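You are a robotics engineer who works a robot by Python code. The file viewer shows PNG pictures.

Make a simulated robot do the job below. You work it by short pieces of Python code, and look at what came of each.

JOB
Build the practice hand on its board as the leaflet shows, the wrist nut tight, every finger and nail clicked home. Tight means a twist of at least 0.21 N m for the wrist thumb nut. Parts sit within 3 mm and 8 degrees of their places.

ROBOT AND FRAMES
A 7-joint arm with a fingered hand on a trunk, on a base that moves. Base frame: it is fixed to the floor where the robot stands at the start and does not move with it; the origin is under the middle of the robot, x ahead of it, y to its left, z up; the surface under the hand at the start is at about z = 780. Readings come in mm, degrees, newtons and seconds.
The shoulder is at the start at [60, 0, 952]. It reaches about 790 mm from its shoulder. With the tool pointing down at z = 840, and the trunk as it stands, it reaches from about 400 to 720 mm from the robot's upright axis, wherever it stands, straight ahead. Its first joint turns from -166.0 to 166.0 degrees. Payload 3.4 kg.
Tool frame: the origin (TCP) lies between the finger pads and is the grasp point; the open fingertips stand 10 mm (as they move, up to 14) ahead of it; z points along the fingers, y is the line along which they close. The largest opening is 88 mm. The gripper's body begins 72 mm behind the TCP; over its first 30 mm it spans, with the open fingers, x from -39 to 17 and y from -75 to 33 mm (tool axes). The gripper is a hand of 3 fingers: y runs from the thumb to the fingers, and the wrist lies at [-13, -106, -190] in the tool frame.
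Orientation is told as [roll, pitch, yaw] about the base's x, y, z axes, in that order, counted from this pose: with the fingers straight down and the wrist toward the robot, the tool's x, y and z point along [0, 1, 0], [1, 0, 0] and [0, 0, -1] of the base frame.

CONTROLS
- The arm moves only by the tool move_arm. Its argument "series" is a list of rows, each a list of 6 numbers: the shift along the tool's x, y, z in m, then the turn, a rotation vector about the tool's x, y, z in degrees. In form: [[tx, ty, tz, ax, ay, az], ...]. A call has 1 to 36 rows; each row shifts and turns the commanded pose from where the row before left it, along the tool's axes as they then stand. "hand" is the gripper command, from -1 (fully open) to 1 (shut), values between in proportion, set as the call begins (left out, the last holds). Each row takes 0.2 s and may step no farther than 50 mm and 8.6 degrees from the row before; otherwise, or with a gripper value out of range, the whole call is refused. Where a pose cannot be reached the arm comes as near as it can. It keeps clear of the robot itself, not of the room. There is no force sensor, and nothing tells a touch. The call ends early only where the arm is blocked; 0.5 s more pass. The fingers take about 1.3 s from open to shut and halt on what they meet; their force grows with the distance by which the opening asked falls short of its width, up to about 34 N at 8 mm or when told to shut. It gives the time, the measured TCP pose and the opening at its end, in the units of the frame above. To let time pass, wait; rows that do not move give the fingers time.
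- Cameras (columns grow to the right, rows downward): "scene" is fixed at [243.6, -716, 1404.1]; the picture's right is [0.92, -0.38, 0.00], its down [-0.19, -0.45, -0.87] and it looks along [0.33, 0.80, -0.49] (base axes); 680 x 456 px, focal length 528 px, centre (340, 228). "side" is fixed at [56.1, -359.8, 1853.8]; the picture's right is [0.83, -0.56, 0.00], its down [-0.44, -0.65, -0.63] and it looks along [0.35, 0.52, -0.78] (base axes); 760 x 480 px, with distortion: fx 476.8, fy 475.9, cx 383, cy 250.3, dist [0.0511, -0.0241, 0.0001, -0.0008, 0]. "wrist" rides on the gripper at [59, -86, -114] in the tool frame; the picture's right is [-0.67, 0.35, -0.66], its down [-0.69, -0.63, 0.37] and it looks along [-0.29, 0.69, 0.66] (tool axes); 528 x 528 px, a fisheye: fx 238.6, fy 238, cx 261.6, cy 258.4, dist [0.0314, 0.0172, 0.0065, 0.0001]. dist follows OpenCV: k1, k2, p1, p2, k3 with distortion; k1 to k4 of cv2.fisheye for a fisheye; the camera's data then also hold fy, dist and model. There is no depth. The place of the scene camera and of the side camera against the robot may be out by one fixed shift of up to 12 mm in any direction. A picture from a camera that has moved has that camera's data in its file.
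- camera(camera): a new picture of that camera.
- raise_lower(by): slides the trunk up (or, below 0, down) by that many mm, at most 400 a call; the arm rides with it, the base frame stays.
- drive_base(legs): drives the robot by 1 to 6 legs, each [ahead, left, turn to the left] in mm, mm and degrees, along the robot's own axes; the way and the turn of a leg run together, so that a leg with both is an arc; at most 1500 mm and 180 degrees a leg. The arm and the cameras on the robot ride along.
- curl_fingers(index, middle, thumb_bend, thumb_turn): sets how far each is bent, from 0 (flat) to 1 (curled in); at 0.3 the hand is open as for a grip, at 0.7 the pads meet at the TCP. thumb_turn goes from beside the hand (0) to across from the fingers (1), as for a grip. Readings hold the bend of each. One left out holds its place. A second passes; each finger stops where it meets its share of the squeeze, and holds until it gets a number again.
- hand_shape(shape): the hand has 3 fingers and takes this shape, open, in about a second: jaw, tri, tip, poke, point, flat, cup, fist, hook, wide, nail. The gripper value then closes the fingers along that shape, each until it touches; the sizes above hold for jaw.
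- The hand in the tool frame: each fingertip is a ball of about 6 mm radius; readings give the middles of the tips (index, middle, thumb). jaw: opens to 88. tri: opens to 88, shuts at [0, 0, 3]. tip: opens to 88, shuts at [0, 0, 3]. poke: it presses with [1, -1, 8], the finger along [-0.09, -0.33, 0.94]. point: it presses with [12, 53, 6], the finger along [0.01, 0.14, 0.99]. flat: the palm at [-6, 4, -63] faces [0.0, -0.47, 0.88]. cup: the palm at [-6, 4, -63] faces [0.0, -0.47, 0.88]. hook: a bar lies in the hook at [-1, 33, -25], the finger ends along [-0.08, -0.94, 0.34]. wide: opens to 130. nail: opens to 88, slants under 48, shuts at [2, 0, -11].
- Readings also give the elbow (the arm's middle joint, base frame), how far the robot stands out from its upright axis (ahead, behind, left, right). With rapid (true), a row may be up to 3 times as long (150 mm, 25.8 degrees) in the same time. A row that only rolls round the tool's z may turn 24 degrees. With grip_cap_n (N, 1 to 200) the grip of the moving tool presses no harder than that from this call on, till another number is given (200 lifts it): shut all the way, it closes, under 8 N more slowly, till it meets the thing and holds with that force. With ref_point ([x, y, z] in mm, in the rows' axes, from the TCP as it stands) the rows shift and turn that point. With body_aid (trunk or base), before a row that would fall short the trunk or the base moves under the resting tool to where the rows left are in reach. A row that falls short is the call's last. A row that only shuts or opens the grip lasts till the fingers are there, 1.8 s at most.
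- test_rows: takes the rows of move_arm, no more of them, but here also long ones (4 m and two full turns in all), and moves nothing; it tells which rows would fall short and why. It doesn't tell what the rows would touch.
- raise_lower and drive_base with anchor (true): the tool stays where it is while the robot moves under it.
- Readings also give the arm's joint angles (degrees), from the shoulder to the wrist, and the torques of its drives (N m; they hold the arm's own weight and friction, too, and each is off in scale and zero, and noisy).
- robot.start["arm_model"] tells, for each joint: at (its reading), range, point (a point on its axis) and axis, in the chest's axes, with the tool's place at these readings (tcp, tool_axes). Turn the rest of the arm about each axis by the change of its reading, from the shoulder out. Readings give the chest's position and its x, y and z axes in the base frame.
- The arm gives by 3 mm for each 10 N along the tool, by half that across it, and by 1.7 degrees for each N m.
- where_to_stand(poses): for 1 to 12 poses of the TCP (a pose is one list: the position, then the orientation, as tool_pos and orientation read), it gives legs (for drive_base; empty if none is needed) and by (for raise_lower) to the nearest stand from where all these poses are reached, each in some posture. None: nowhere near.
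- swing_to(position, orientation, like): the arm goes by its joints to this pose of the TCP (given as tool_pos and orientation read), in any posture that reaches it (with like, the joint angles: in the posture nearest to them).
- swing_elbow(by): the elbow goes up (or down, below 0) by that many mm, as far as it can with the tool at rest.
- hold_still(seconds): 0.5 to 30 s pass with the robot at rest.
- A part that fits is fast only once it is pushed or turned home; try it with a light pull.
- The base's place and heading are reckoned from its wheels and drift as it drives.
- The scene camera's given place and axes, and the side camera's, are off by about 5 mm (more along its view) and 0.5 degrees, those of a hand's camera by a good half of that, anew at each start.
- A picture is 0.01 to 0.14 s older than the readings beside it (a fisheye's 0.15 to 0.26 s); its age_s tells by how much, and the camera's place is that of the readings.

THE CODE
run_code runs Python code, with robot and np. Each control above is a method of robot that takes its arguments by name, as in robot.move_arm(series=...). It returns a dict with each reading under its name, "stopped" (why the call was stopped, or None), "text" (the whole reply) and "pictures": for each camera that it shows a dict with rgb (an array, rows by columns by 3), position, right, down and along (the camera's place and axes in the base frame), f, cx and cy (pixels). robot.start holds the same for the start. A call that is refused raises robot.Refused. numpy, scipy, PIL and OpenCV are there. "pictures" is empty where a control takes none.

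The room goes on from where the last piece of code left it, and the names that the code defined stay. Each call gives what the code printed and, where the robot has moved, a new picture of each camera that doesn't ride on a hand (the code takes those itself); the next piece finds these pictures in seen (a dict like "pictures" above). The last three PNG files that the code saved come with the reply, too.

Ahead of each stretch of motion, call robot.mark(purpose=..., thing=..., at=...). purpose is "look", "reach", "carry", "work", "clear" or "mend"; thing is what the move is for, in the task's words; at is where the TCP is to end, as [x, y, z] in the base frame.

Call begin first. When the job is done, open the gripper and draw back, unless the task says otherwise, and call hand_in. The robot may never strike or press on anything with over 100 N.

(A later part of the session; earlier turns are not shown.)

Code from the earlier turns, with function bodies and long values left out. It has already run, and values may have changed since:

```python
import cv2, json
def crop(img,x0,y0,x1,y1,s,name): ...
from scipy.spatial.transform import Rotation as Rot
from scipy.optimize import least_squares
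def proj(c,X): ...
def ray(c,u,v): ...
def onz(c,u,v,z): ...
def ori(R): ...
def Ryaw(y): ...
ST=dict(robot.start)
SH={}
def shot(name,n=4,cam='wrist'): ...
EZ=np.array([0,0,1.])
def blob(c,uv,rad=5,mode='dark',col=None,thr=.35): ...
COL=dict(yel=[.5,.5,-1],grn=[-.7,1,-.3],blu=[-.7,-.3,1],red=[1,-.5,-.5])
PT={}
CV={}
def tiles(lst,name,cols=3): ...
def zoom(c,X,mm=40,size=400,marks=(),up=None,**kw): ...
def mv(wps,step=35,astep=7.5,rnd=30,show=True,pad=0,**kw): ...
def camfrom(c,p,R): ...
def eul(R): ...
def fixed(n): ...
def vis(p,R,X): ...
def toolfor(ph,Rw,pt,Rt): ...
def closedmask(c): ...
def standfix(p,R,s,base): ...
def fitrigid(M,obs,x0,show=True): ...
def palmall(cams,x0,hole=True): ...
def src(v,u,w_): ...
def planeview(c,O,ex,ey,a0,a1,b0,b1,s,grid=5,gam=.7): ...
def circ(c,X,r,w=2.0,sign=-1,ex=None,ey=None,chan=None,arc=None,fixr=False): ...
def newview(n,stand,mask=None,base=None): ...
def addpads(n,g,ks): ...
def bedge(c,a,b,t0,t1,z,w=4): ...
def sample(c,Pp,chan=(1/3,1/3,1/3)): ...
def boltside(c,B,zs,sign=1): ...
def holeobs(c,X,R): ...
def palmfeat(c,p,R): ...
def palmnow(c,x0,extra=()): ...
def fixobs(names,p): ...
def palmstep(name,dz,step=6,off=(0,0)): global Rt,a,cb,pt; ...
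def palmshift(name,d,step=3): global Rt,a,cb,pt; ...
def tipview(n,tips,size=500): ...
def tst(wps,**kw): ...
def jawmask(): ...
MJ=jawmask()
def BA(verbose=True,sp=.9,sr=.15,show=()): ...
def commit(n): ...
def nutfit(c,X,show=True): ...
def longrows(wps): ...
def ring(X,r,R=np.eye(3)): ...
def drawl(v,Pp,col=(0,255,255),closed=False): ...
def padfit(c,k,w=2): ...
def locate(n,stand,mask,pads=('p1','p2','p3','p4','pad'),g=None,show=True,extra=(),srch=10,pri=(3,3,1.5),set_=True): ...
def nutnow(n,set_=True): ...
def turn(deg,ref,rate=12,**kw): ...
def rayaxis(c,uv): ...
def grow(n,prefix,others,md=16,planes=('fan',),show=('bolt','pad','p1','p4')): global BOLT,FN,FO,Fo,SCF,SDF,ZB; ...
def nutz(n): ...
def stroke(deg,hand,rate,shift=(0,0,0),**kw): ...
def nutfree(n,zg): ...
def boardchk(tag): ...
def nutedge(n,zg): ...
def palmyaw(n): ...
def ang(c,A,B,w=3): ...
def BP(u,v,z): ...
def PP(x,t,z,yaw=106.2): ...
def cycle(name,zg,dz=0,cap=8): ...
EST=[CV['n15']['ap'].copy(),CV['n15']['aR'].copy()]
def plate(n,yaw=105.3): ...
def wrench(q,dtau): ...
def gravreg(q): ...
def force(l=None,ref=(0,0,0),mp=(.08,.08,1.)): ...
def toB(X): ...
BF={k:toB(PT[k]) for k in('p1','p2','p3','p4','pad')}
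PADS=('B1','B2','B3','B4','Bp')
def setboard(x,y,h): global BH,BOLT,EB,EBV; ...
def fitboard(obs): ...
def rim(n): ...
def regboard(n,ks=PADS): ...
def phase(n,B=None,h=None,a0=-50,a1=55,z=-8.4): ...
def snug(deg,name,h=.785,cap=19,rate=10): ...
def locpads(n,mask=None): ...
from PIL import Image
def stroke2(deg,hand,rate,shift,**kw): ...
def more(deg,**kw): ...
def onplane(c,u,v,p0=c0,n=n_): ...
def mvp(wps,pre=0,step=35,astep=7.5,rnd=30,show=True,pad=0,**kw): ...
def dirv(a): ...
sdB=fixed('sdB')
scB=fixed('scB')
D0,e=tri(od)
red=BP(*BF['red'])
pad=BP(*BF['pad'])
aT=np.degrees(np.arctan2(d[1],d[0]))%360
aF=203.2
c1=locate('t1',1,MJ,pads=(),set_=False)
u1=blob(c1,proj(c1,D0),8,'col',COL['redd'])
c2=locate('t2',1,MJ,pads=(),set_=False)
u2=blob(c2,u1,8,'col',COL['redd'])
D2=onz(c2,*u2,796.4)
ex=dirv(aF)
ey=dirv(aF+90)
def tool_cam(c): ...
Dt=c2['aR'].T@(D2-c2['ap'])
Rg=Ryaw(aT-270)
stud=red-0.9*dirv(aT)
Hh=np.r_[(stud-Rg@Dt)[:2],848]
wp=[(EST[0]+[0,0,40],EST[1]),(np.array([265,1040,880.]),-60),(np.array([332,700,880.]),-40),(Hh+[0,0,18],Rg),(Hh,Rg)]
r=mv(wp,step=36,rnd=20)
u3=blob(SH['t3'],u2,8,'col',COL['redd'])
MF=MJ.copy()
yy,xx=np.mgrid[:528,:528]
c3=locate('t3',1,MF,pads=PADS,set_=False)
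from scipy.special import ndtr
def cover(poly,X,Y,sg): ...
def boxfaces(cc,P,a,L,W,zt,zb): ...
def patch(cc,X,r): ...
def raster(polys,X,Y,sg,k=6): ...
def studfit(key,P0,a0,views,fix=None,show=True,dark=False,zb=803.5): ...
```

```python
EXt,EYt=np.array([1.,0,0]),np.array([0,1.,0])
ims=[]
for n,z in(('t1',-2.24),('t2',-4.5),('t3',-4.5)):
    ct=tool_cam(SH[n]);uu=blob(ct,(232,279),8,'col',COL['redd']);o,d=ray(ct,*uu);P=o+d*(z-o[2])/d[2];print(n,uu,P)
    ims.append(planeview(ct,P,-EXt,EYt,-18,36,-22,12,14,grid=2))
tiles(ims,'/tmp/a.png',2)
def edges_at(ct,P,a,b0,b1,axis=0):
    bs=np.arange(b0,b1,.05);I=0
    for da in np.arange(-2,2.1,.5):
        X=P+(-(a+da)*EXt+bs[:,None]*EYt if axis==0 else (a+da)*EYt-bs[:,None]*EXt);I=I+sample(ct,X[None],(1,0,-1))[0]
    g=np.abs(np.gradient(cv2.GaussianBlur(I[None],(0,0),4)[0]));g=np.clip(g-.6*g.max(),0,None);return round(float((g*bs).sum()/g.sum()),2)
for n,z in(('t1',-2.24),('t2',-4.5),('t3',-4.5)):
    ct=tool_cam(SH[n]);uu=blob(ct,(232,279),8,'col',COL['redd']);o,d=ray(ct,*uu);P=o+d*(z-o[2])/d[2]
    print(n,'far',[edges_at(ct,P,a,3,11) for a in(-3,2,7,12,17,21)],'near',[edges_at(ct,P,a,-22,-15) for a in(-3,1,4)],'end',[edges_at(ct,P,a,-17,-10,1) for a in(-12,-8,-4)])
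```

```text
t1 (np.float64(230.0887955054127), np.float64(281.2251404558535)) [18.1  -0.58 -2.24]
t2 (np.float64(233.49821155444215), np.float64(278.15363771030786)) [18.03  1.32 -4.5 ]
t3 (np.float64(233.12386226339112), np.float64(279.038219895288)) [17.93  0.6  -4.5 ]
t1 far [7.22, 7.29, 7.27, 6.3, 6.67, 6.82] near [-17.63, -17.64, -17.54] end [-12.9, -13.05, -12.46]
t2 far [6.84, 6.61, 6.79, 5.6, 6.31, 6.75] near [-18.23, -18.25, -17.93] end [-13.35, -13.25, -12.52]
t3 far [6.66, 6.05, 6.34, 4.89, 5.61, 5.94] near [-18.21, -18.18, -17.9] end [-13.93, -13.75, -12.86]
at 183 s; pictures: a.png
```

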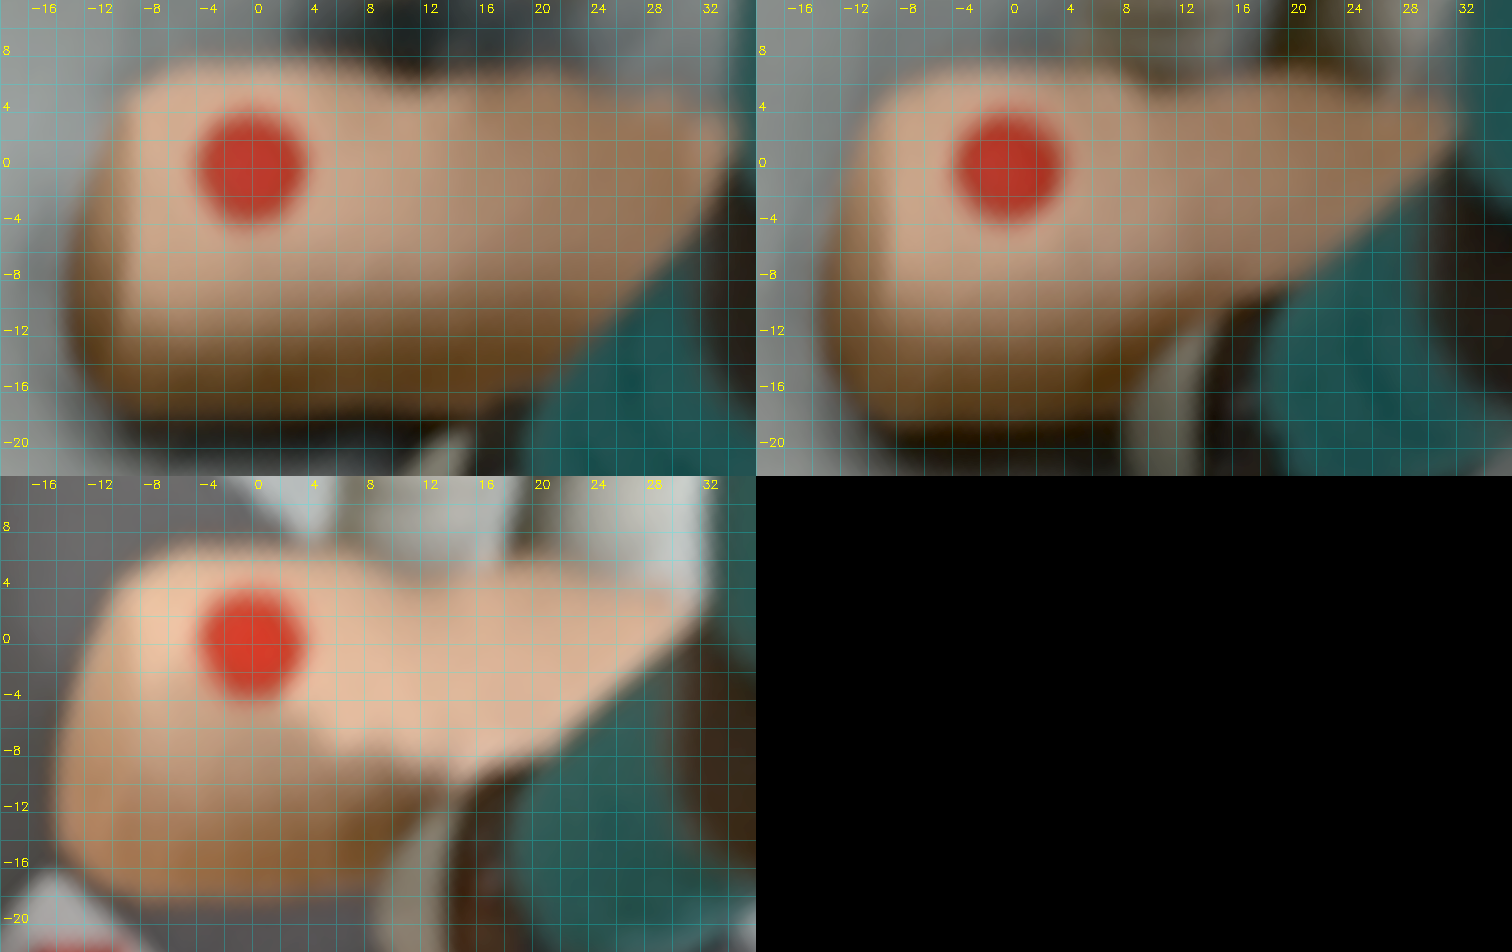

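```python
def Rx(a): return Rot.from_euler('x',a,degrees=True).as_matrix()
def Ry(a): return Rot.from_euler('y',a,degrees=True).as_matrix()
stud=np.array([352.25,652.0,811.5]);aS=232.6
At=np.array([17.95,.05,3.2]);Rf=Rx(3.5)      # finger axis point under the dot, finger axes in the tool
def goal(zb): 
    R=Ryaw(aS-270)@Rf.T; return np.r_[stud[:2],zb+7.9]-R@At,R
EST[0]=c3['ap'].copy();EST[1]=c3['aR'].copy()
p,R=goal(814);print(p,ori(R))
tst([(p,R)],step=12)
robot.mark(purpose='carry',thing='thumb (red dot)',at=[float(v) for v in p])
r=mv([(p,R)],step=10)
def check(n,col='redd',mask=None,u0=None,show=True):
    global UD
    shot(n,8);cc=locate(n,STAND,MF if mask is None else mask,pads=PADS,set_=False)
    UD=blob(cc,UD if u0 is None else u0,8,'col',COL[col]) if col!='dark' else blob(cc,UD if u0 is None else u0,8,'dark')
    print('dot px',np.round(UD,2),'F',force()[0][:3],'tips',ST['fingertips'])
    A=cc['ap']+cc['aR']@At;print('axis pt - stud (along,left)',(A-stud)@dirv(aS),(A-stud)@dirv(aS+90),'bottom z',A[2]-7.9)
    if show: crop(cc['rgb'],150,200,330,380,5,'/tmp/a.png')
    return cc
STAND=1;UD=u3
c4=check('t4')
```

```text
[341.15 637.89 825.09] [ -0.   -3.5 -37.4]
3 every row is in reach
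fingertips at the last pose, as now bent (base frame): [[352.0, 629.0, 822.0], [344.0, 618.0, 822.0], [327.0, 642.0, 821.0]]
t 184.1 pos [338.7, 633.6, 825.1] ori [0.4, -3.5, -37.4] w 19.3 stop None 
  q [31.2, 6.2, 9.1, 129.9, -70.7, 19.6, 91.5] base [-121.8, 731.5, 12.9] trunk [-425.0, 165.0]
Traceback (most recent call last):
  File "code112", line 21, in <module>
    c4=check('t4')
  File "code112", line 14, in check
    shot(n,8);cc=locate(n,STAND,MF if mask is None else mask,pads=PADS,set_=False)
                 ~~~~~~^^^^^^^^^^^^^^^^^^^^^^^^^^^^^^^^^^^^^^^^^^^^^^^^^^^^^^^^^^^
  File "code55", line 12, in locate
    r=REF[key]; m=match(CV[r],OB[key][r],cc,PT[key],NRM[key],srch=srch if it==0 else 4,mincc=.9,s=1.5 if key[:2]=='Ft' else 1.,half=12)
                  ~~~~~^^^^^^^^^^^^^^^^^^^^^^^^^^^^^^^^^^^^^^^^^^^^^^^^^^^^^^^^^^^^^^^^^^^^^^^^^^^^^^^^^^^^^^^^^^^^^^^^^^^^^^^^^^^^^^^^
  File "code11", line 27, in match
    A,oa=patch(cr,X,ex,ey,half,s);B,ob=patch(cn,X,ex,ey,half+srch,s)
         ~~~~~^^^^^^^^^^^^^^^^^^^
TypeError: patch() takes 3 positional arguments but 6 were given
at 184 s; pictures: scene, side
```

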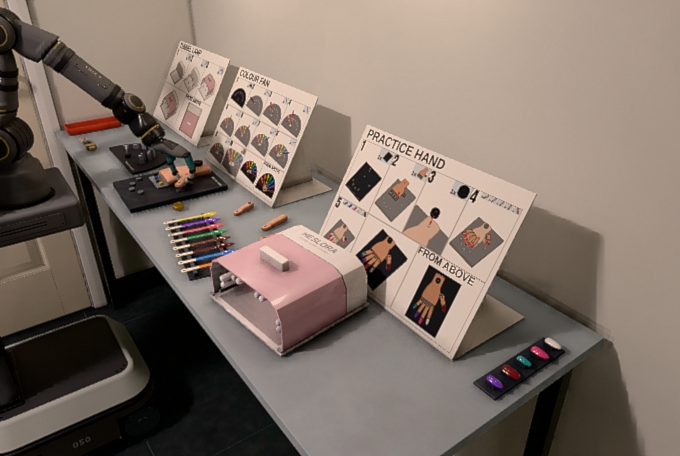

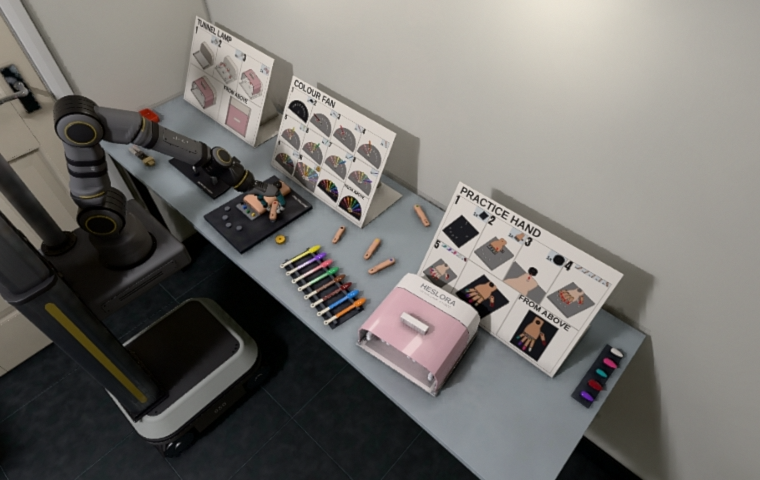

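```python
import linecache,ast
pix_patch=patch
srcs={k:''.join(linecache.getlines(k)) for k in ['code%d'%i for i in range(1,114)]}
defs={}
for k,s in srcs.items():
    try:t=ast.parse(s)
    except Exception as e: continue
    for nd in t.body:
        if isinstance(nd,ast.FunctionDef): defs.setdefault(nd.name,[]).append((k,ast.get_source_segment(s,nd)))
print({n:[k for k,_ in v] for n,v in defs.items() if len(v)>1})
exec([s for k,s in defs['patch'] if 'half' in s][-1])
exec(defs['studfit'][-1][1].replace('patch(','pix_patch('))
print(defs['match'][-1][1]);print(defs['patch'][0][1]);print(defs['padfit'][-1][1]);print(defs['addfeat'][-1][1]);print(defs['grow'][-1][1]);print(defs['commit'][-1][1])
c4=check('t4')
```

```text
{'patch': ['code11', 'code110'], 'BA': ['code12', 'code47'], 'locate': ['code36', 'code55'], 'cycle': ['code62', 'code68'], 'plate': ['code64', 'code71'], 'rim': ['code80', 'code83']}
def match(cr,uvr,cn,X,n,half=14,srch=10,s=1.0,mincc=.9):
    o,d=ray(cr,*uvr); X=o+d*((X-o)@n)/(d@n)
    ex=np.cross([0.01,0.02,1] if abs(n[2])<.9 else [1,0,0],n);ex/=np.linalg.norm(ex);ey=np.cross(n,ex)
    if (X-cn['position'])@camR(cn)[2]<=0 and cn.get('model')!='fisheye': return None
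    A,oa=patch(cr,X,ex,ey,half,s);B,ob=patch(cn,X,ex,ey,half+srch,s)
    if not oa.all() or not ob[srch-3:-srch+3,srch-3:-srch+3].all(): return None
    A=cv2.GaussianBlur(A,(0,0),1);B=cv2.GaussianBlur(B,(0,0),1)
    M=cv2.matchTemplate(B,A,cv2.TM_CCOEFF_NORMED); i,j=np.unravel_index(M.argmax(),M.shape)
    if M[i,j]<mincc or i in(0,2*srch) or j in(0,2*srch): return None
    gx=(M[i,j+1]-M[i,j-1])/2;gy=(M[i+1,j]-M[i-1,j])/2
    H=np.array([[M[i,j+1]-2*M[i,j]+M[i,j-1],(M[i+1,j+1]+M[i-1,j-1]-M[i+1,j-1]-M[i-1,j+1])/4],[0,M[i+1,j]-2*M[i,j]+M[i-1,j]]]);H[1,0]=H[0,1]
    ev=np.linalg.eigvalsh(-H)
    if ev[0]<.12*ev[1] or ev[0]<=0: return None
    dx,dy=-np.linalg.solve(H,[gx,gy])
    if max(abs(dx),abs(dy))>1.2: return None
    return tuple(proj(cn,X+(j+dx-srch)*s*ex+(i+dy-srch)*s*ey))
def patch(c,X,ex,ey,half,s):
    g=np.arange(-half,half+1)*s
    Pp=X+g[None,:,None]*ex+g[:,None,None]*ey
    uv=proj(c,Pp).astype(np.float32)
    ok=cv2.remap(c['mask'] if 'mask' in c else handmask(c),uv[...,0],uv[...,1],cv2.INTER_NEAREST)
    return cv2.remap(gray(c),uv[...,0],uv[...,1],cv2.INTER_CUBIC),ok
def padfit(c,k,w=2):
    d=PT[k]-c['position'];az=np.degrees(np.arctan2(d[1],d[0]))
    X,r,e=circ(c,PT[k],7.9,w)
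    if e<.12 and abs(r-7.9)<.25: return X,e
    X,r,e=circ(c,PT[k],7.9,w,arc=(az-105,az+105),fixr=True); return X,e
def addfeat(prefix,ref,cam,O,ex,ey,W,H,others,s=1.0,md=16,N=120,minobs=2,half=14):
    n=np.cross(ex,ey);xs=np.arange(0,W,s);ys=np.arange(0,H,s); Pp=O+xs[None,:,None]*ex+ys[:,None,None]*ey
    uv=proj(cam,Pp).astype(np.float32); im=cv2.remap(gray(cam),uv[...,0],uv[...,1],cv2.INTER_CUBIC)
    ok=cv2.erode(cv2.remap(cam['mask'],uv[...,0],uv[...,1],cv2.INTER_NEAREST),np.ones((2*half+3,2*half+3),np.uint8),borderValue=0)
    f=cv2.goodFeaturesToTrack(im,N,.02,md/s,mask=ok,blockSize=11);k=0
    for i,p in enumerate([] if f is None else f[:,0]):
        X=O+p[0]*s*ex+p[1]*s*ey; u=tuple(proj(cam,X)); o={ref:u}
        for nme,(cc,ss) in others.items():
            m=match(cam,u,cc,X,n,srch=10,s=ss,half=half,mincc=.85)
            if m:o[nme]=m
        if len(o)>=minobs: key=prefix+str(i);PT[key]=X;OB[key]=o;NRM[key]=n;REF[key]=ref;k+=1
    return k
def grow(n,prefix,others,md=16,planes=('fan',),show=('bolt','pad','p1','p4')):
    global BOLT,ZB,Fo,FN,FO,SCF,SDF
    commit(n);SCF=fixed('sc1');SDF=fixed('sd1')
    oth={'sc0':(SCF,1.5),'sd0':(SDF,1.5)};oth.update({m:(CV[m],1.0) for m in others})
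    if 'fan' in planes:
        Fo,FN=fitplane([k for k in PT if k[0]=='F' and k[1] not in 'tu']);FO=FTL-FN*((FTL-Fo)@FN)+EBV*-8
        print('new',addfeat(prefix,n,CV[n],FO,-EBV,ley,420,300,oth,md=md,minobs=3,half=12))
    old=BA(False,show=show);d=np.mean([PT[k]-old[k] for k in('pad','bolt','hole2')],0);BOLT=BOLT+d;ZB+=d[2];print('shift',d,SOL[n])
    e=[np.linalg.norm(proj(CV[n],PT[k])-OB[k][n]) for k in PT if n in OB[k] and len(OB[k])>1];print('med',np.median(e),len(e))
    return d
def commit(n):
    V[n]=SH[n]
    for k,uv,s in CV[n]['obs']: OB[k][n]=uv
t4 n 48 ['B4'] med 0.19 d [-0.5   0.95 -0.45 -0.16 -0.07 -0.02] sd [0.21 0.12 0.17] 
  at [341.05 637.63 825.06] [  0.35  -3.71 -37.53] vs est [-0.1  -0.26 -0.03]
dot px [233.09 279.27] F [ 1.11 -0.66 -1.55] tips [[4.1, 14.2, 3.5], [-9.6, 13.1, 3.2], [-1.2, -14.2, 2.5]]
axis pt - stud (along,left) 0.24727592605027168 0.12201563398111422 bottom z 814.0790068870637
at 184 s; pictures: a.png
```

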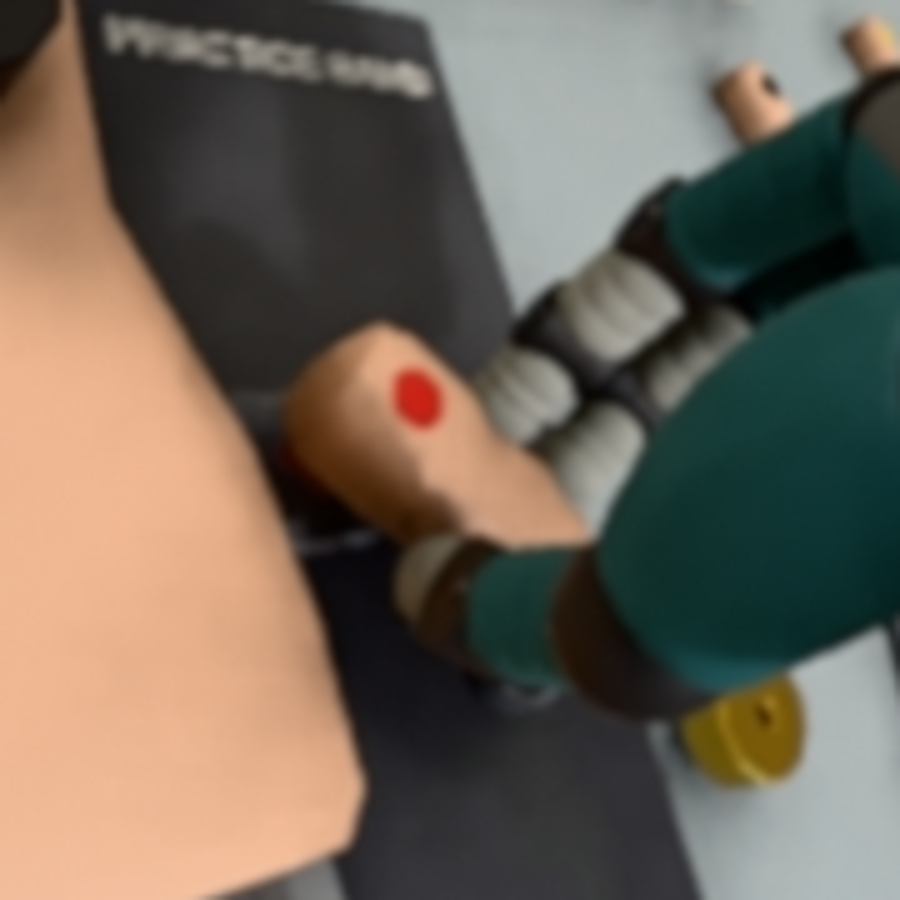

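```python
F0=force()[0]
robot.mark(purpose='work',thing='thumb (red dot)',at=[float(v) for v in EST[0]-[0,0,11]])
r=mv([(EST[0]+[0.1,.2,-5.7],EST[1])],step=3)
c5=check('t5');print(force()[0]-F0)
```

```text
t 185.3 pos [337.3, 633.8, 821.7] ori [0.5, -3.6, -37.6] w 17.7 stop None 
  q [30.8, 6.9, 8.8, 130.1, -73.2, 19.4, 94.2] base [-121.8, 731.5, 12.9] trunk [-425.0, 165.0]
t5 n 46 ['B4'] med 0.18 d [-0.26  0.21 -0.94 -0.16 -0.14  0.05] sd [0.21 0.12 0.17] 
  at [340.44 637.27 820.9 ] [  0.47  -3.82 -37.65] vs est [-0.81 -0.82  1.51]
dot px [237.9  280.43] F [ 2.46  1.6  -5.38] tips [[5.1, 13.9, 2.8], [-10.0, 14.7, 2.9], [-1.2, -14.2, 2.5]]
axis pt - stud (along,left) 0.8995811210312089 -0.10414775968464285 bottom z 809.9572359488636
[ 1.35  2.26 -3.83 -0.02  0.02  0.02]
at 185 s; pictures: scene, side, a.png
```

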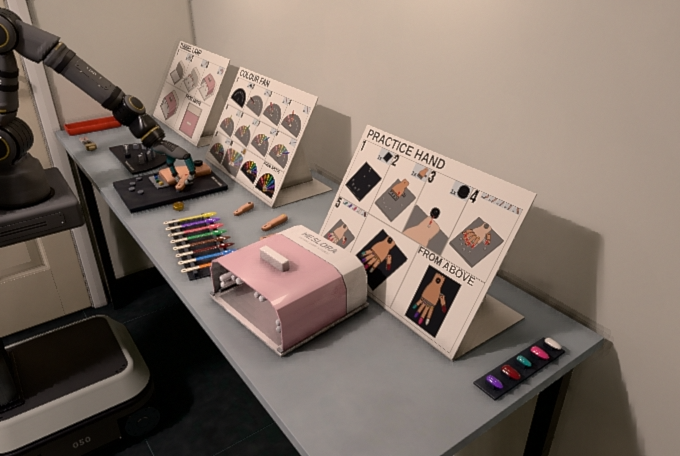

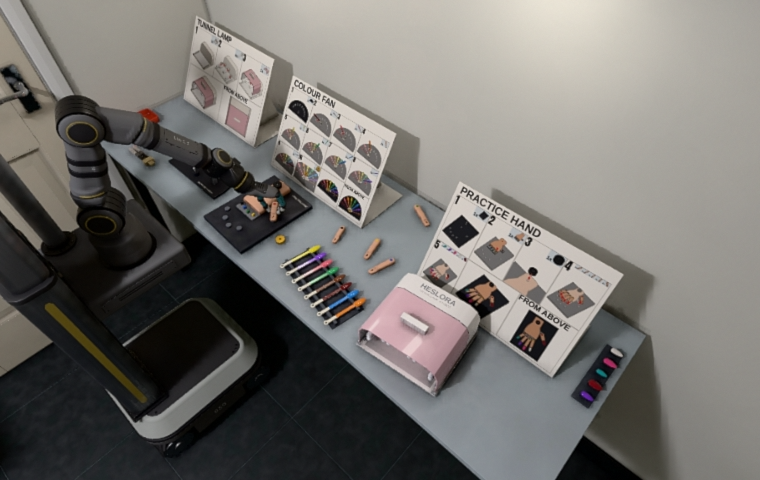

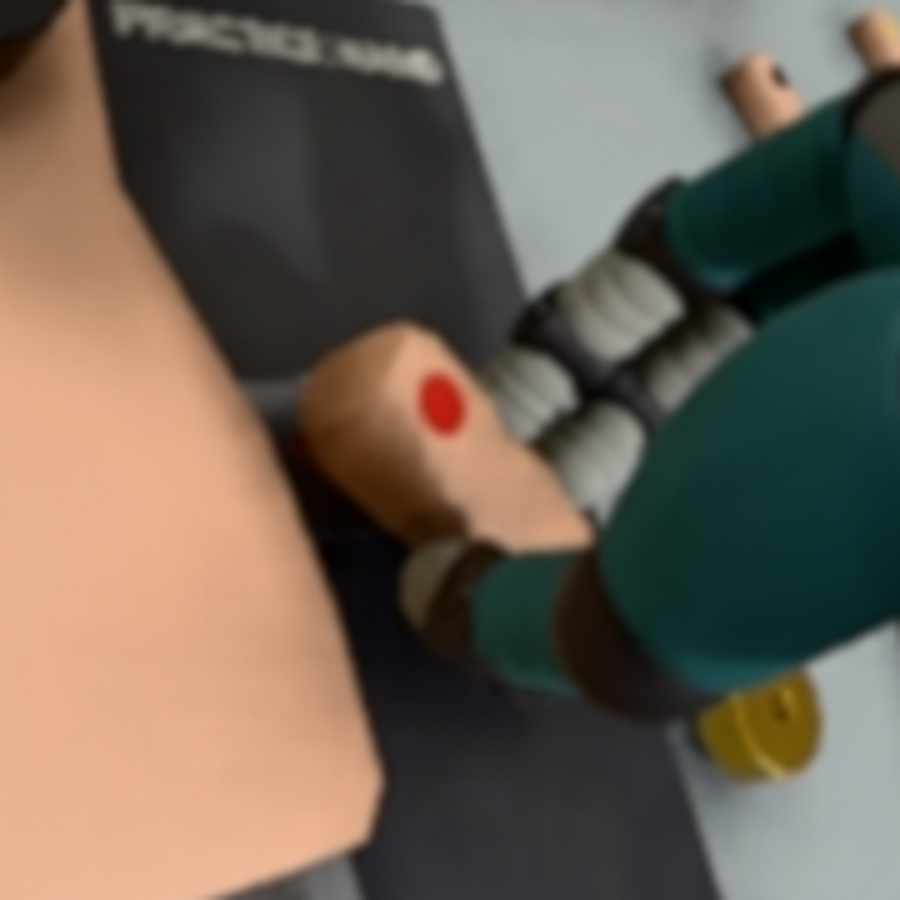

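```python
shot('sc5t',16,'scene');shot('sd5t',16,'side');s1=fixed('sc5t');s2=fixed('sd5t')
Xd=c5['ap']+c5['aR']@np.array([16,.6,-6.8]);print(Xd)
mk=[Xd,stud,BP(*BF['yel']),pad]
tiles([zoom(s1,Xd-[0,0,8],110,700,marks=mk,sharp=1)['im'],zoom(s2,Xd-[0,0,8],110,700,marks=mk,sharp=1)['im']],'/tmp/a.png',2)
ims=[]
for n in('t3','t4','n29','n30'):
    for k in('red','yel'):
        ims.append(zoom(CV[n],BP(*BF[k])-[0,0,3.5],26,380,sharp=1,gam=.8)['im'])
tiles(ims,'/tmp/b.png',4)
```

```text
[350.29 649.81 827.86]
at 185 s; pictures: a.png, b.png
```

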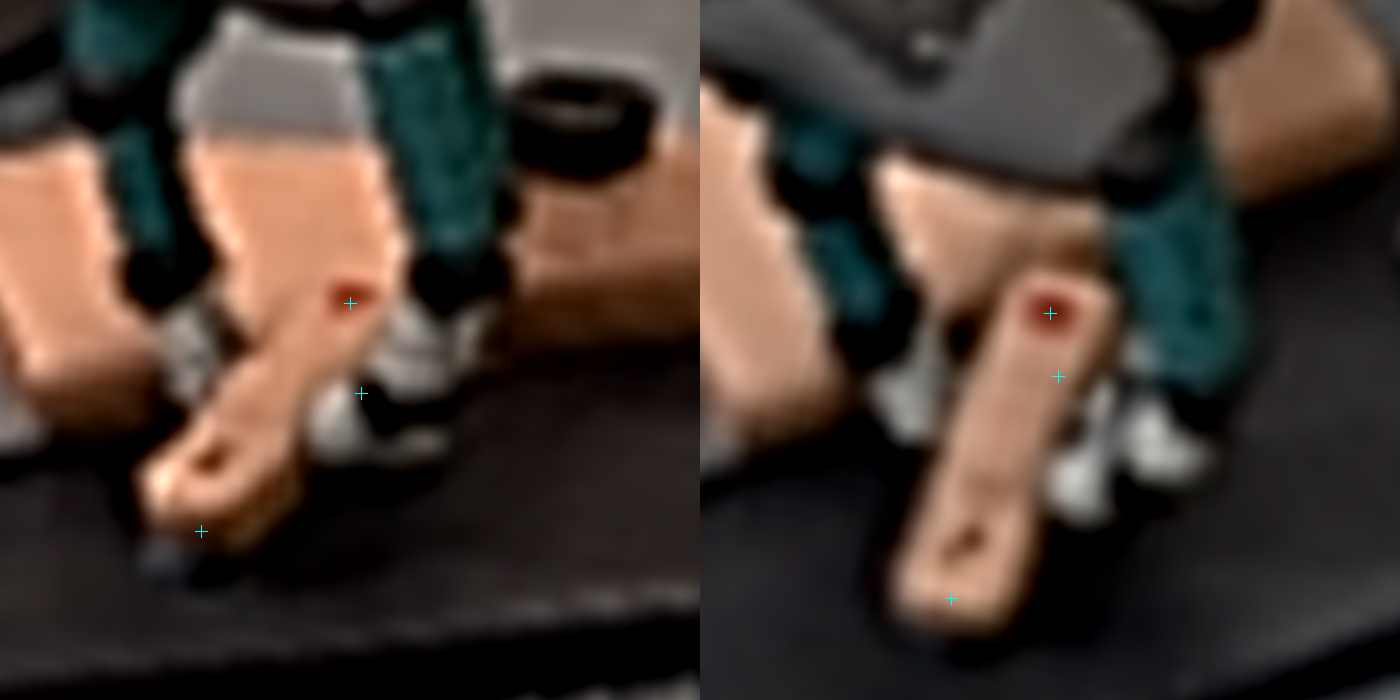

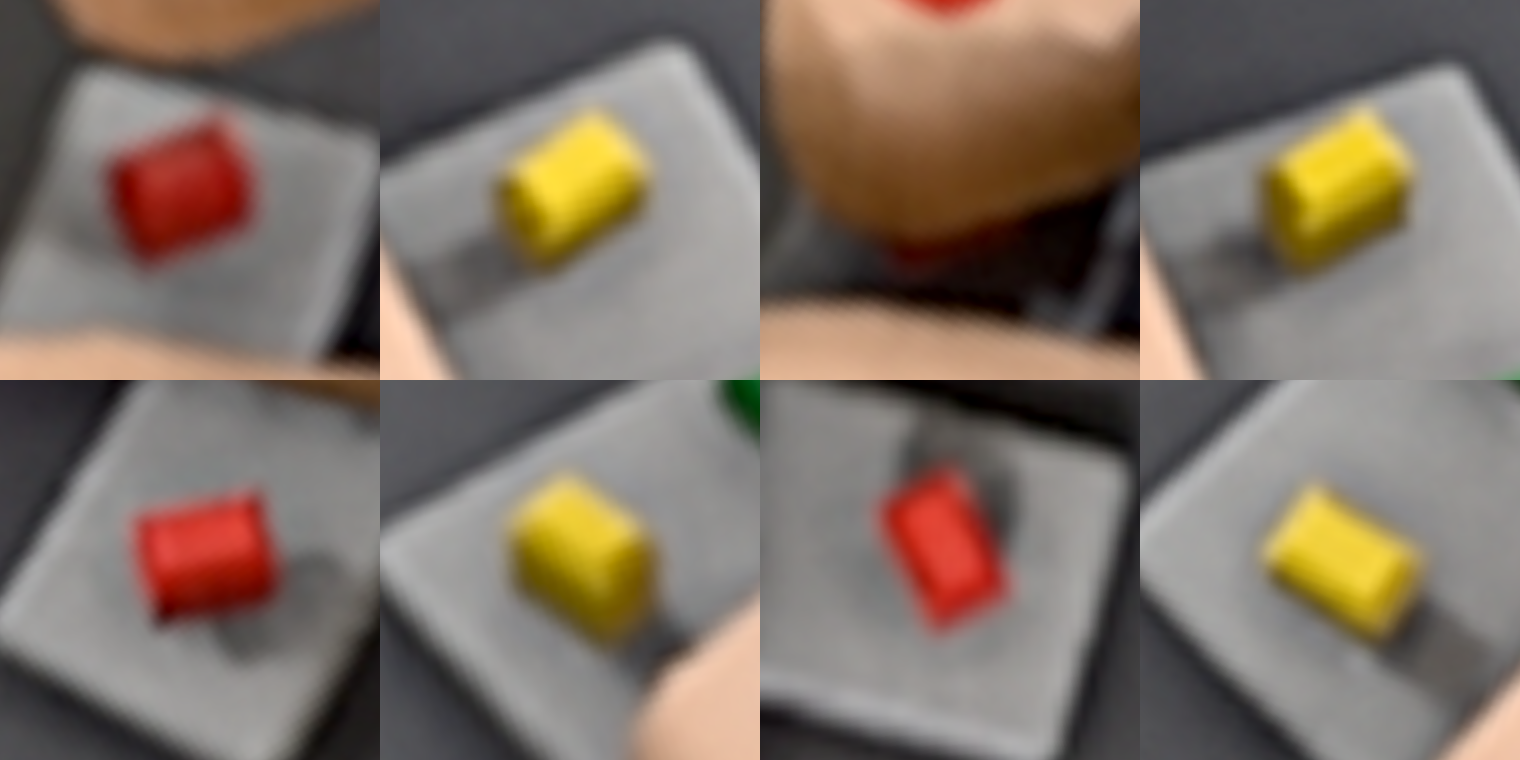

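```python
def gfit(cc,uv,r=4,ch=(1,-2,1),sg0=1.1):
    u,v=np.round(uv).astype(int);Y,X=np.mgrid[v-r:v+r+1,u-r:u+r+1];m=np.hypot(X-uv[0],Y-uv[1])<=r+.3;X,Y=X[m],Y[m];I=cc['rgb'][Y,X].astype(float)@np.array(ch,float)
    def f(x,ret=False):
        g=np.exp(-((X-x[0])**2/x[2]**2+(Y-x[1])**2/x[3]**2)/2);A=np.c_[g,np.ones(len(X)),X-u,Y-v];k=np.linalg.lstsq(A,I,rcond=None)[0]
        return k if ret else np.r_[I-A@k,(x[2:]-sg0)*3]
    s=least_squares(f,[uv[0],uv[1],sg0,sg0],loss='soft_l1',f_scale=3);return s.x[:2],s.x[2:],f(s.x,True)[0],np.std(s.fun)
for nm,s_ in(('sd',sdB),('sc',scB)):
    for k,X,ch in(('red',np.r_[stud[:2],808],(1,-1,0)),('yel',BP(-116.8,-32.6,808),(.5,.5,-1)),('Bp',PT['Bp'],(.33,.33,.33)),('B4',PT['B4'],(.33,.33,.33)),('B3',PT['B3'],(.33,.33,.33))):
        q=proj(s_,X);g=gfit(s_,q,4,ch);print(nm,k,np.round(g[0]-q,2),np.round(g[1],2),round(g[2]),round(g[3],1))
Xs=Xd+44*dirv(aS)-[0,0,10]
for nm,s_ in(('sd',s2),('sc',s1)):
    q=proj(s_,Xd)
    for ch in((1,-2,1),(0,-1,0),(1,-1,0)):
        g=gfit(s_,q,3,ch);print(nm,'dot',ch,np.round(g[0]-q,2),np.round(g[1],2),round(g[2]),round(g[3],1))
    q=proj(s_,Xs);g=gfit(s_,q,2,(-1,0,0),.8);print(nm,'slot',np.round(g[0]-q,2),np.round(g[1],2),round(g[2]),round(g[3],1))
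    print(' px per mm along,left,up',[np.round(proj(s_,Xd+e)-proj(s_,Xd),3) for e in(dirv(aS),dirv(aS+90),EZ)])
print('wrist',proj(c5,Xd),UD)
```

```text
sd red [-0.38 -0.61] [1.41 1.65] 64 2.0
sd yel [-0.43 -0.44] [1.43 1.46] 71 2.6
sd Bp [-0.13 -0.  ] [1.9  1.23] 81 7.4
sd B4 [-0.18  0.08] [1.83 1.38] 85 7.4
sd B3 [-0.29  0.12] [1.86 1.31] 95 8.7
sc red [-0.38 -1.18] [1.55 1.77] 79 2.4
sc yel [-0.47 -0.94] [1.64 1.44] 75 1.9
sc Bp [ 0.18 -0.25] [2.32 0.95] 79 9.5
sc B4 [-0.73  0.  ] [2.11 1.06] 82 11.9
sc B3 [ 0.17 -0.2 ] [ 2.16 -0.97] 95 14.3
sd dot (1, -2, 1) [ 0.05 -0.21] [1.57 1.56] 33 1.2
sd dot (0, -1, 0) [ 0.09 -0.03] [0.72 0.35] 95 15.6
sd dot (1, -1, 0) [ 0.11 -0.39] [1.85 2.02] 39 1.7
sd slot [-10.42  -0.18] [1.09 1.9 ] 2693378690981306 10.4
 px per mm along,left,up [array([-0.07,  0.24]), array([0.33, 0.02]), array([-0.06, -0.24])]
sc dot (1, -2, 1) [ 0.26 -0.55] [1.77 1.9 ] 33 1.5
sc dot (0, -1, 0) [-0.05 -0.31] [1.04 0.51] 74 5.1
sc dot (1, -1, 0) [ 0.84 -1.33] [2.36 3.04] 60 2.0
sc slot [ 0.55 -1.15] [0.9  0.37] -226 18.5
 px per mm along,left,up [array([-0.19,  0.14]), array([0.33, 0.04]), array([-0.05, -0.34])]
wrist [237.44 279.98] (np.float64(237.89819825555486), np.float64(280.4336601515248))
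at 185 s; pictures: none, as the robot has not moved
```

```python
def slotfit(cc,uv,r=2.3):
    return blob(cc,uv,2,'dark',thr=.3)
OFF={'sd':(np.array([-.4,-.5]),np.array([-.2,.05])),'sc':(np.array([-.42,-1.06]),np.array([-.1,-.15]))}
def fingerfix(cw,ud,s_sd,s_sc,Dw,Rw,Ls=44.05,dz=4.95,ch=(1,-2,1),show=True,use=('sd','sc')):
    # dot from wrist ray + fixed cameras, slot from fixed cameras -> position, yaw, pitch
    for it in range(2):
        S=Dw+Rw@[-Ls,0,dz];ob=[]
        for nm,s_ in(('sd',s_sd),('sc',s_sc)):
            if nm not in use: continue
            q=proj(s_,Dw);a=gfit(s_,q+OFF[nm][0],3,ch)[0]-OFF[nm][0];b=np.array(blob(s_,q+OFF[nm][1],1,'dark',thr=.3))-OFF[nm][1]
            sl=np.array(blob(s_,proj(s_,S)+OFF[nm][1],1,'dark',thr=.3))-OFF[nm][1];ob.append((s_,a,b,sl))
        def f(x):
            R=Rw@Rot.from_rotvec(np.radians([0,x[3],x[4]])).as_matrix();D=Dw+x[:3];S=D+R@[-Ls,0,dz]
            return np.r_[(proj(cw,D)-ud)/.15,np.concatenate([np.r_[(proj(s_,D)-a)/.3,(proj(s_,D)-b)/.2,(proj(s_,S)-sl)/.2] for s_,a,b,sl in ob])]
        s=least_squares(f,np.zeros(5),loss='soft_l1');x=s.x;Dw=Dw+x[:3];Rw=Rw@Rot.from_rotvec(np.radians([0,x[3],x[4]])).as_matrix()
    yaw=np.degrees(np.arctan2(-Rw[1,0],-Rw[0,0]))%360;pit=np.degrees(np.arcsin(Rw[2,0]))
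    if show: print('dot',Dw,'in tool',cw['aR'].T@(Dw-cw['ap']),'yaw %.1f pitch(base up) %.1f'%(yaw,pit),'res',s.fun.round(1),'sd',np.sqrt(np.diag(np.linalg.inv(s.jac.T@s.jac))))
    return Dw,Rw
Dw,Rw=fingerfix(c5,UD,s2,s1,Xd+.7*dirv(aS)+.8*dirv(aS+90)-[0,0,.9],Ryaw(-34.3)@Ry(7.8))
M=Dw+Rw@[0,0,16.2];print('mouth',(M-stud)@dirv(aS),(M-stud)@dirv(aS+90),M[2])
```

```text
dot [350.25 649.13 827.43] in tool [15.43  0.96 -6.36] yaw 234.8 pitch(base up) 7.3 res [ 0.  -0.2 -1.1 -0.5 -1.5  2.   1.2 -0.3 -0.8 -2.   0.9  2.  -1.2  0.2] sd [0.25 0.44 0.51 1.31 1.16]
mouth 1.4442453832583761 0.04270098468139827 811.3651756738718
at 185 s; pictures: none, as the robot has not moved
```

```python
Rf=c5['aR'].T@Rw;Mt=c5['aR'].T@(M-c5['ap'])+[.6,0,0];print(Mt,Rot.from_matrix(Rf).as_euler('xyz',degrees=True))
def goalm(al,lf,z,yaw=None):
    R=Ryaw((aS if yaw is None else yaw)-270)@Rf.T; return np.r_[stud[:2],z]+al*dirv(aS)+lf*dirv(aS+90)-R@Mt,R
p,R=goalm(1.4,0,810.6,233);print(p,ori(R),EST[0])
def pivot(p,R,Pt,n=3):
    # waypoints that keep the tool point Pt on a straight line
    a=EST[0]+EST[1]@Pt;b=p+R@Pt;rv=Rot.from_matrix(EST[1].T@R).as_rotvec();o=[]
    for t in np.arange(1,n+1)/n:
        Q=EST[1]@Rot.from_rotvec(rv*t).as_matrix();o.append((a+(b-a)*t-Q@Pt,Q))
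    return o
wp=pivot(p,R,Mt);tst(wp,step=5,astep=3,rnd=0)
robot.mark(purpose='mend',thing='thumb (red dot)',at=[float(v) for v in p])
mv(wp,step=5,astep=3,rnd=0)
def full(n,ch=(1,-2,1),col='redd',**kw):
    global Dw,Rw,M
    cc=check(n,col);shot('sc'+n,12,'scene');shot('sd'+n,12,'side');s1=fixed('sc'+n);s2=fixed('sd'+n)
    Rw=cc['aR']@Rf;Dw=cc['ap']+cc['aR']@Mt-Rw@[0,0,16.2]
    o,d=ray(cc,*UD);Dw=o+d*((Dw-o)@d)
    Dw,Rw=fingerfix(cc,UD,s2,s1,Dw,Rw,ch=ch,**kw);M=Dw+Rw@[0,0,16.2];print('mouth',(M-stud)@dirv(aS),(M-stud)@dirv(aS+90),M[2],'dF',(force()[0]-F0)[:3])
    mk=[Dw,Dw+Rw@[-44.05,0,4.95]]
    tiles([zoom(s1,Dw-[0,0,8],110,500,marks=mk,sharp=1)['im'],zoom(s2,Dw-[0,0,8],110,500,marks=mk,sharp=1)['im'],zoom(cc,Dw-[0,0,8],70,500)['im']],'/tmp/a.png',3)
    return cc
c6=full('t6')
```

```text
[17.95 -0.23  9.68] [ 3.99  6.97 -1.91]
[340.44 638.31 822.34] [ -6.84  -4.22 -38.9 ] [341.25 638.09 819.39]
4 every row is in reach
fingertips at the last pose, as now bent (base frame): [[352.0, 629.0, 819.0], [342.0, 618.0, 821.0], [326.0, 642.0, 819.0]]
t 187.2 pos [338.3, 633.4, 822.2] ori [-6.7, -4.2, -38.8] w 18.2 stop None 
  q [27.9, 9.0, 10.5, 127.4, -71.9, 29.6, 92.4] base [-121.8, 731.5, 12.9] trunk [-425.0, 165.0]
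t6 n 43 ['B4'] med 0.23 d [-0.73  0.67 -0.47 -0.21 -0.07  0.01] sd [0.25 0.13 0.21] 
  at [340.03 638.07 821.28] [ -6.89  -4.35 -38.83] vs est [-0.41 -0.24 -1.05]
dot px [233.19 279.31] F [ 1.93 -1.32 -0.85] tips [[5.1, 13.9, 2.8], [-10.1, 14.1, 3.0], [0.1, -14.5, 2.6]]
axis pt - stud (along,left) 1.0682687893484402 -0.35813560044945547 bottom z 808.0728116721581
dot [351.94 651.51 823.09] in tool [17.6   0.99 -3.87] yaw 231.9 pitch(base up) -4.4 res [-0.  -0.3 -1.1 -0.4 -0.4  0.7  0.6  1.4 -0.1 -2.1 -0.3  3.8 -0.6 -0.6] sd [0.16 0.36 0.36 1.12 0.78]
mouth 1.8293337131810417 0.08519025590181133 806.935202524426 dF [ 0.82 -0.65  0.7 ]
at 187 s; pictures: scene, side, a.png
```

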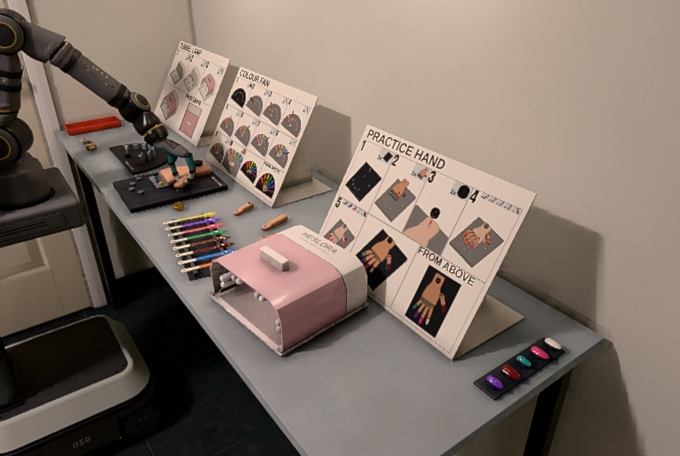

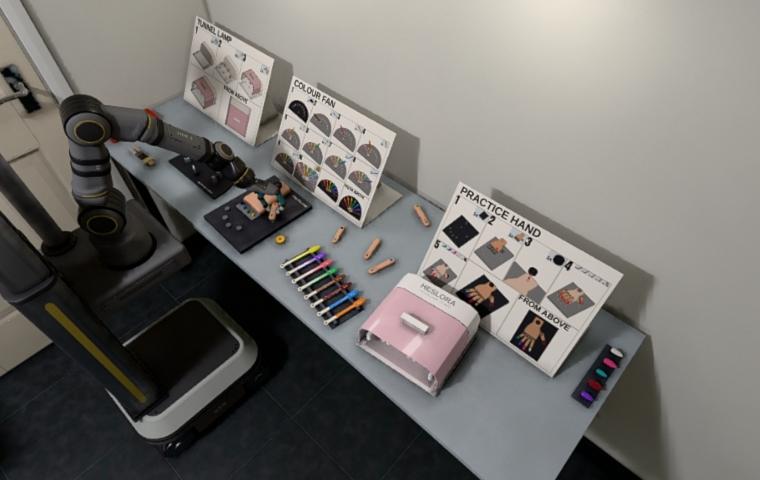

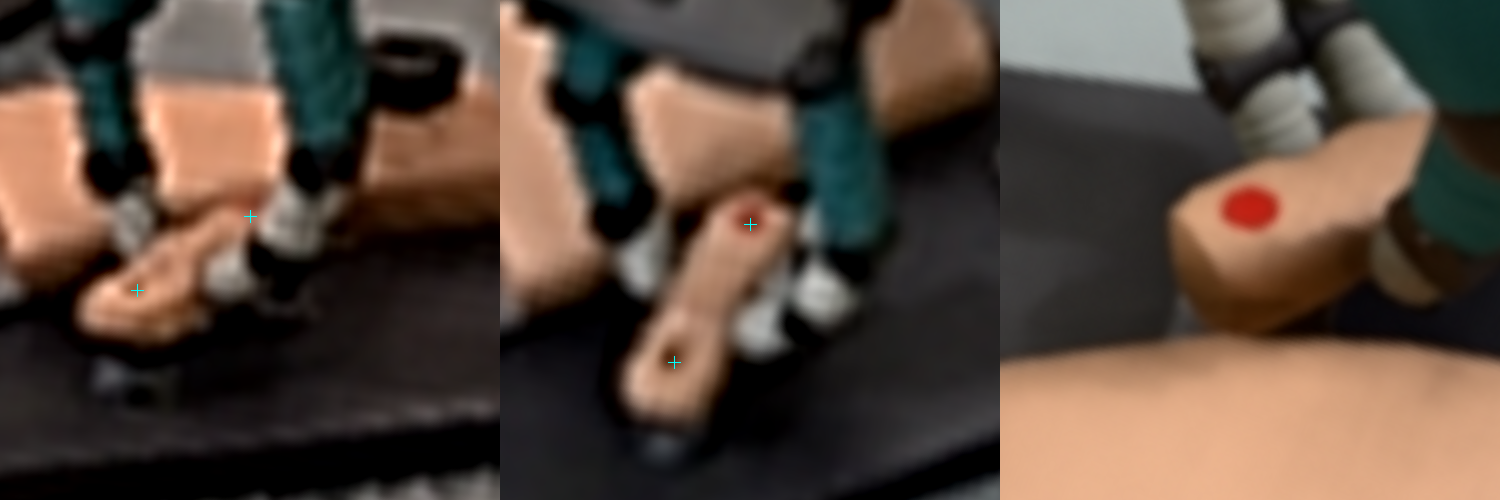

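```python
EST[0]=c6['ap'].copy();EST[1]=c6['aR'].copy()
Rf=c6['aR'].T@Rw;Mt=c6['aR'].T@(M-c6['ap']);print(Mt,Rot.from_matrix(Rf).as_euler('xyz',degrees=True))
p,R=goalm(1.2,0.05,803.3,232.5);print(p,ori(R))
wp=pivot(p,R,Mt);robot.mark(purpose='work',thing='thumb (red dot)',at=[float(v) for v in p])
mv(wp,step=4,astep=2.5,rnd=0)
c7=full('t7')
```

```text
[18.29 -0.18 12.27] [ 4.06  2.53 -1.1 ]
[339.89 637.62 816.32] [ -2.45  -4.11 -38.61]
t 188.4 pos [336.8, 635.1, 817.0] ori [-2.3, -4.0, -38.5] w 18.6 stop None 
  q [29.2, 8.2, 9.1, 129.4, -74.6, 23.4, 96.1] base [-121.8, 731.5, 12.9] trunk [-425.0, 165.0]
t7 n 44 ['B4'] med 0.20 d [ 0.08 -0.64  0.15 -0.24  0.03 -0.02] sd [0.22 0.12 0.16] 
  at [340.33 637.58 816.92] [ -2.42  -4.09 -38.58] vs est [ 0.44 -0.04  0.59]
dot px [233.29 279.49] F [ 2.36 -0.45 -1.66] tips [[5.1, 13.9, 2.8], [-8.6, 13.4, 3.4], [0.1, -14.5, 2.6]]
axis pt - stud (along,left) 0.909482644217544 -0.008589899682907626 bottom z 805.0759446074836
dot [351.77 651.15 820.37] in tool [17.58  0.72 -4.16] yaw 232.0 pitch(base up) -0.5 res [ 0.  -0.3 -1.  -0.1 -1.6  2.8 -1.1  2.9 -0.1 -3.4 -0.1  3.7  1.1 -0.8] sd [0.21 0.41 0.46 1.39 1.11]
mouth 1.115460182788298 0.12782971073002472 804.1745570289705 dF [ 1.25  0.21 -0.11]
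at 188 s; pictures: scene, side, a.png
```

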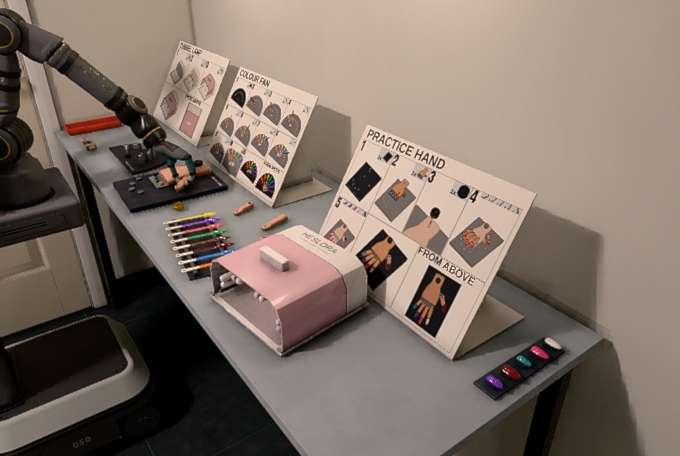

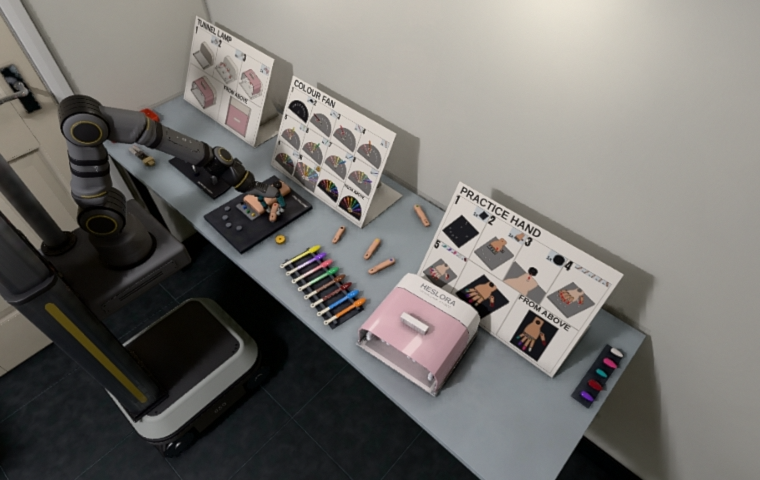

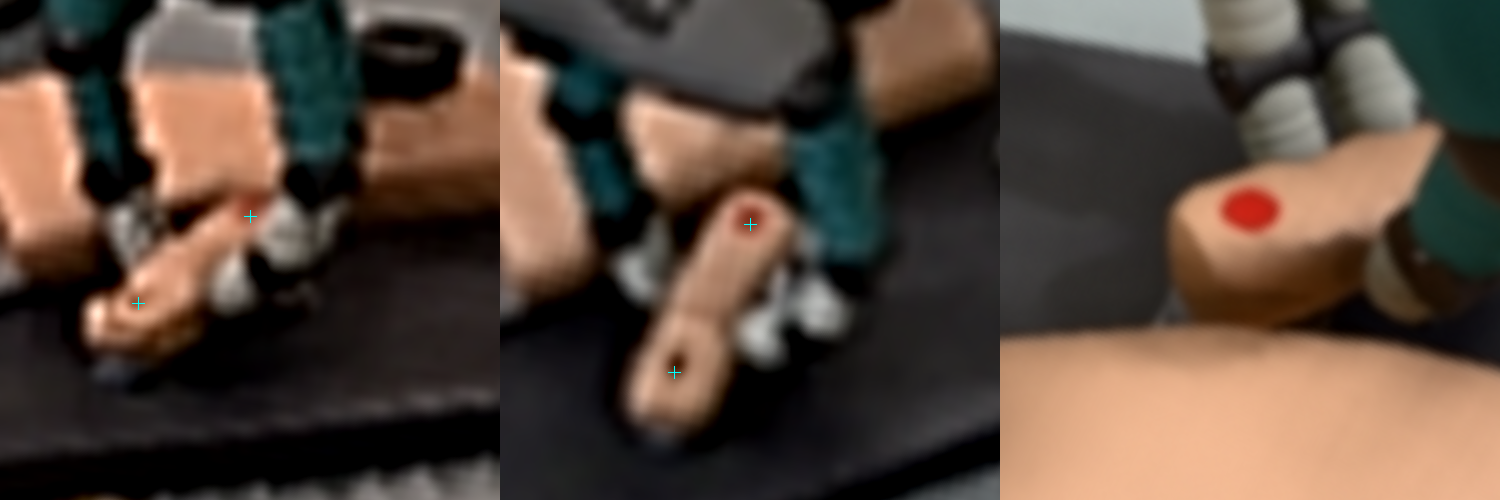

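```python
mv([(EST[0]+[0,0,-3.5]+.2*dirv(aS),EST[1])],step=2)
c8=full('t8')
```

```text
t 189.3 pos [337.4, 634.0, 816.1] ori [-2.1, -4.0, -38.3] w 19.3 stop None 
  q [29.1, 8.5, 8.9, 129.4, -75.7, 23.2, 97.2] base [-121.8, 731.5, 12.9] trunk [-425.0, 165.0]
t8 n 42 ['B4'] med 0.19 d [-0.66  0.7   0.39 -0.22 -0.05 -0.05] sd [0.22 0.13 0.16] 
  at [340.35 637.39 815.99] [ -2.21  -4.22 -38.5 ] vs est [ 0.58 -0.07  3.17]
dot px [234.33 279.17] F [ 2.82 -0.89 -8.54] tips [[4.9, 12.8, 3.3], [-9.1, 12.4, 1.9], [0.1, -14.5, 2.6]]
axis pt - stud (along,left) 1.0301686477851495 0.09534557018935072 bottom z 804.2195190809545
dot [351.75 650.62 820.11] in tool [17.28  0.99 -4.72] yaw 231.9 pitch(base up) -1.2 res [-0.1  0.2 -0.6  0.2  0.8  0.2 -0.9  3.   0.  -3.1  1.2 -0.5  1.  -0.8] sd [0.16 0.28 0.3  1.25 0.99]
mouth 1.7284981007445464 0.4690167073061857 803.9098329098688 dF [ 1.71 -0.23 -6.99]
at 189 s; pictures: scene, side, a.png
```

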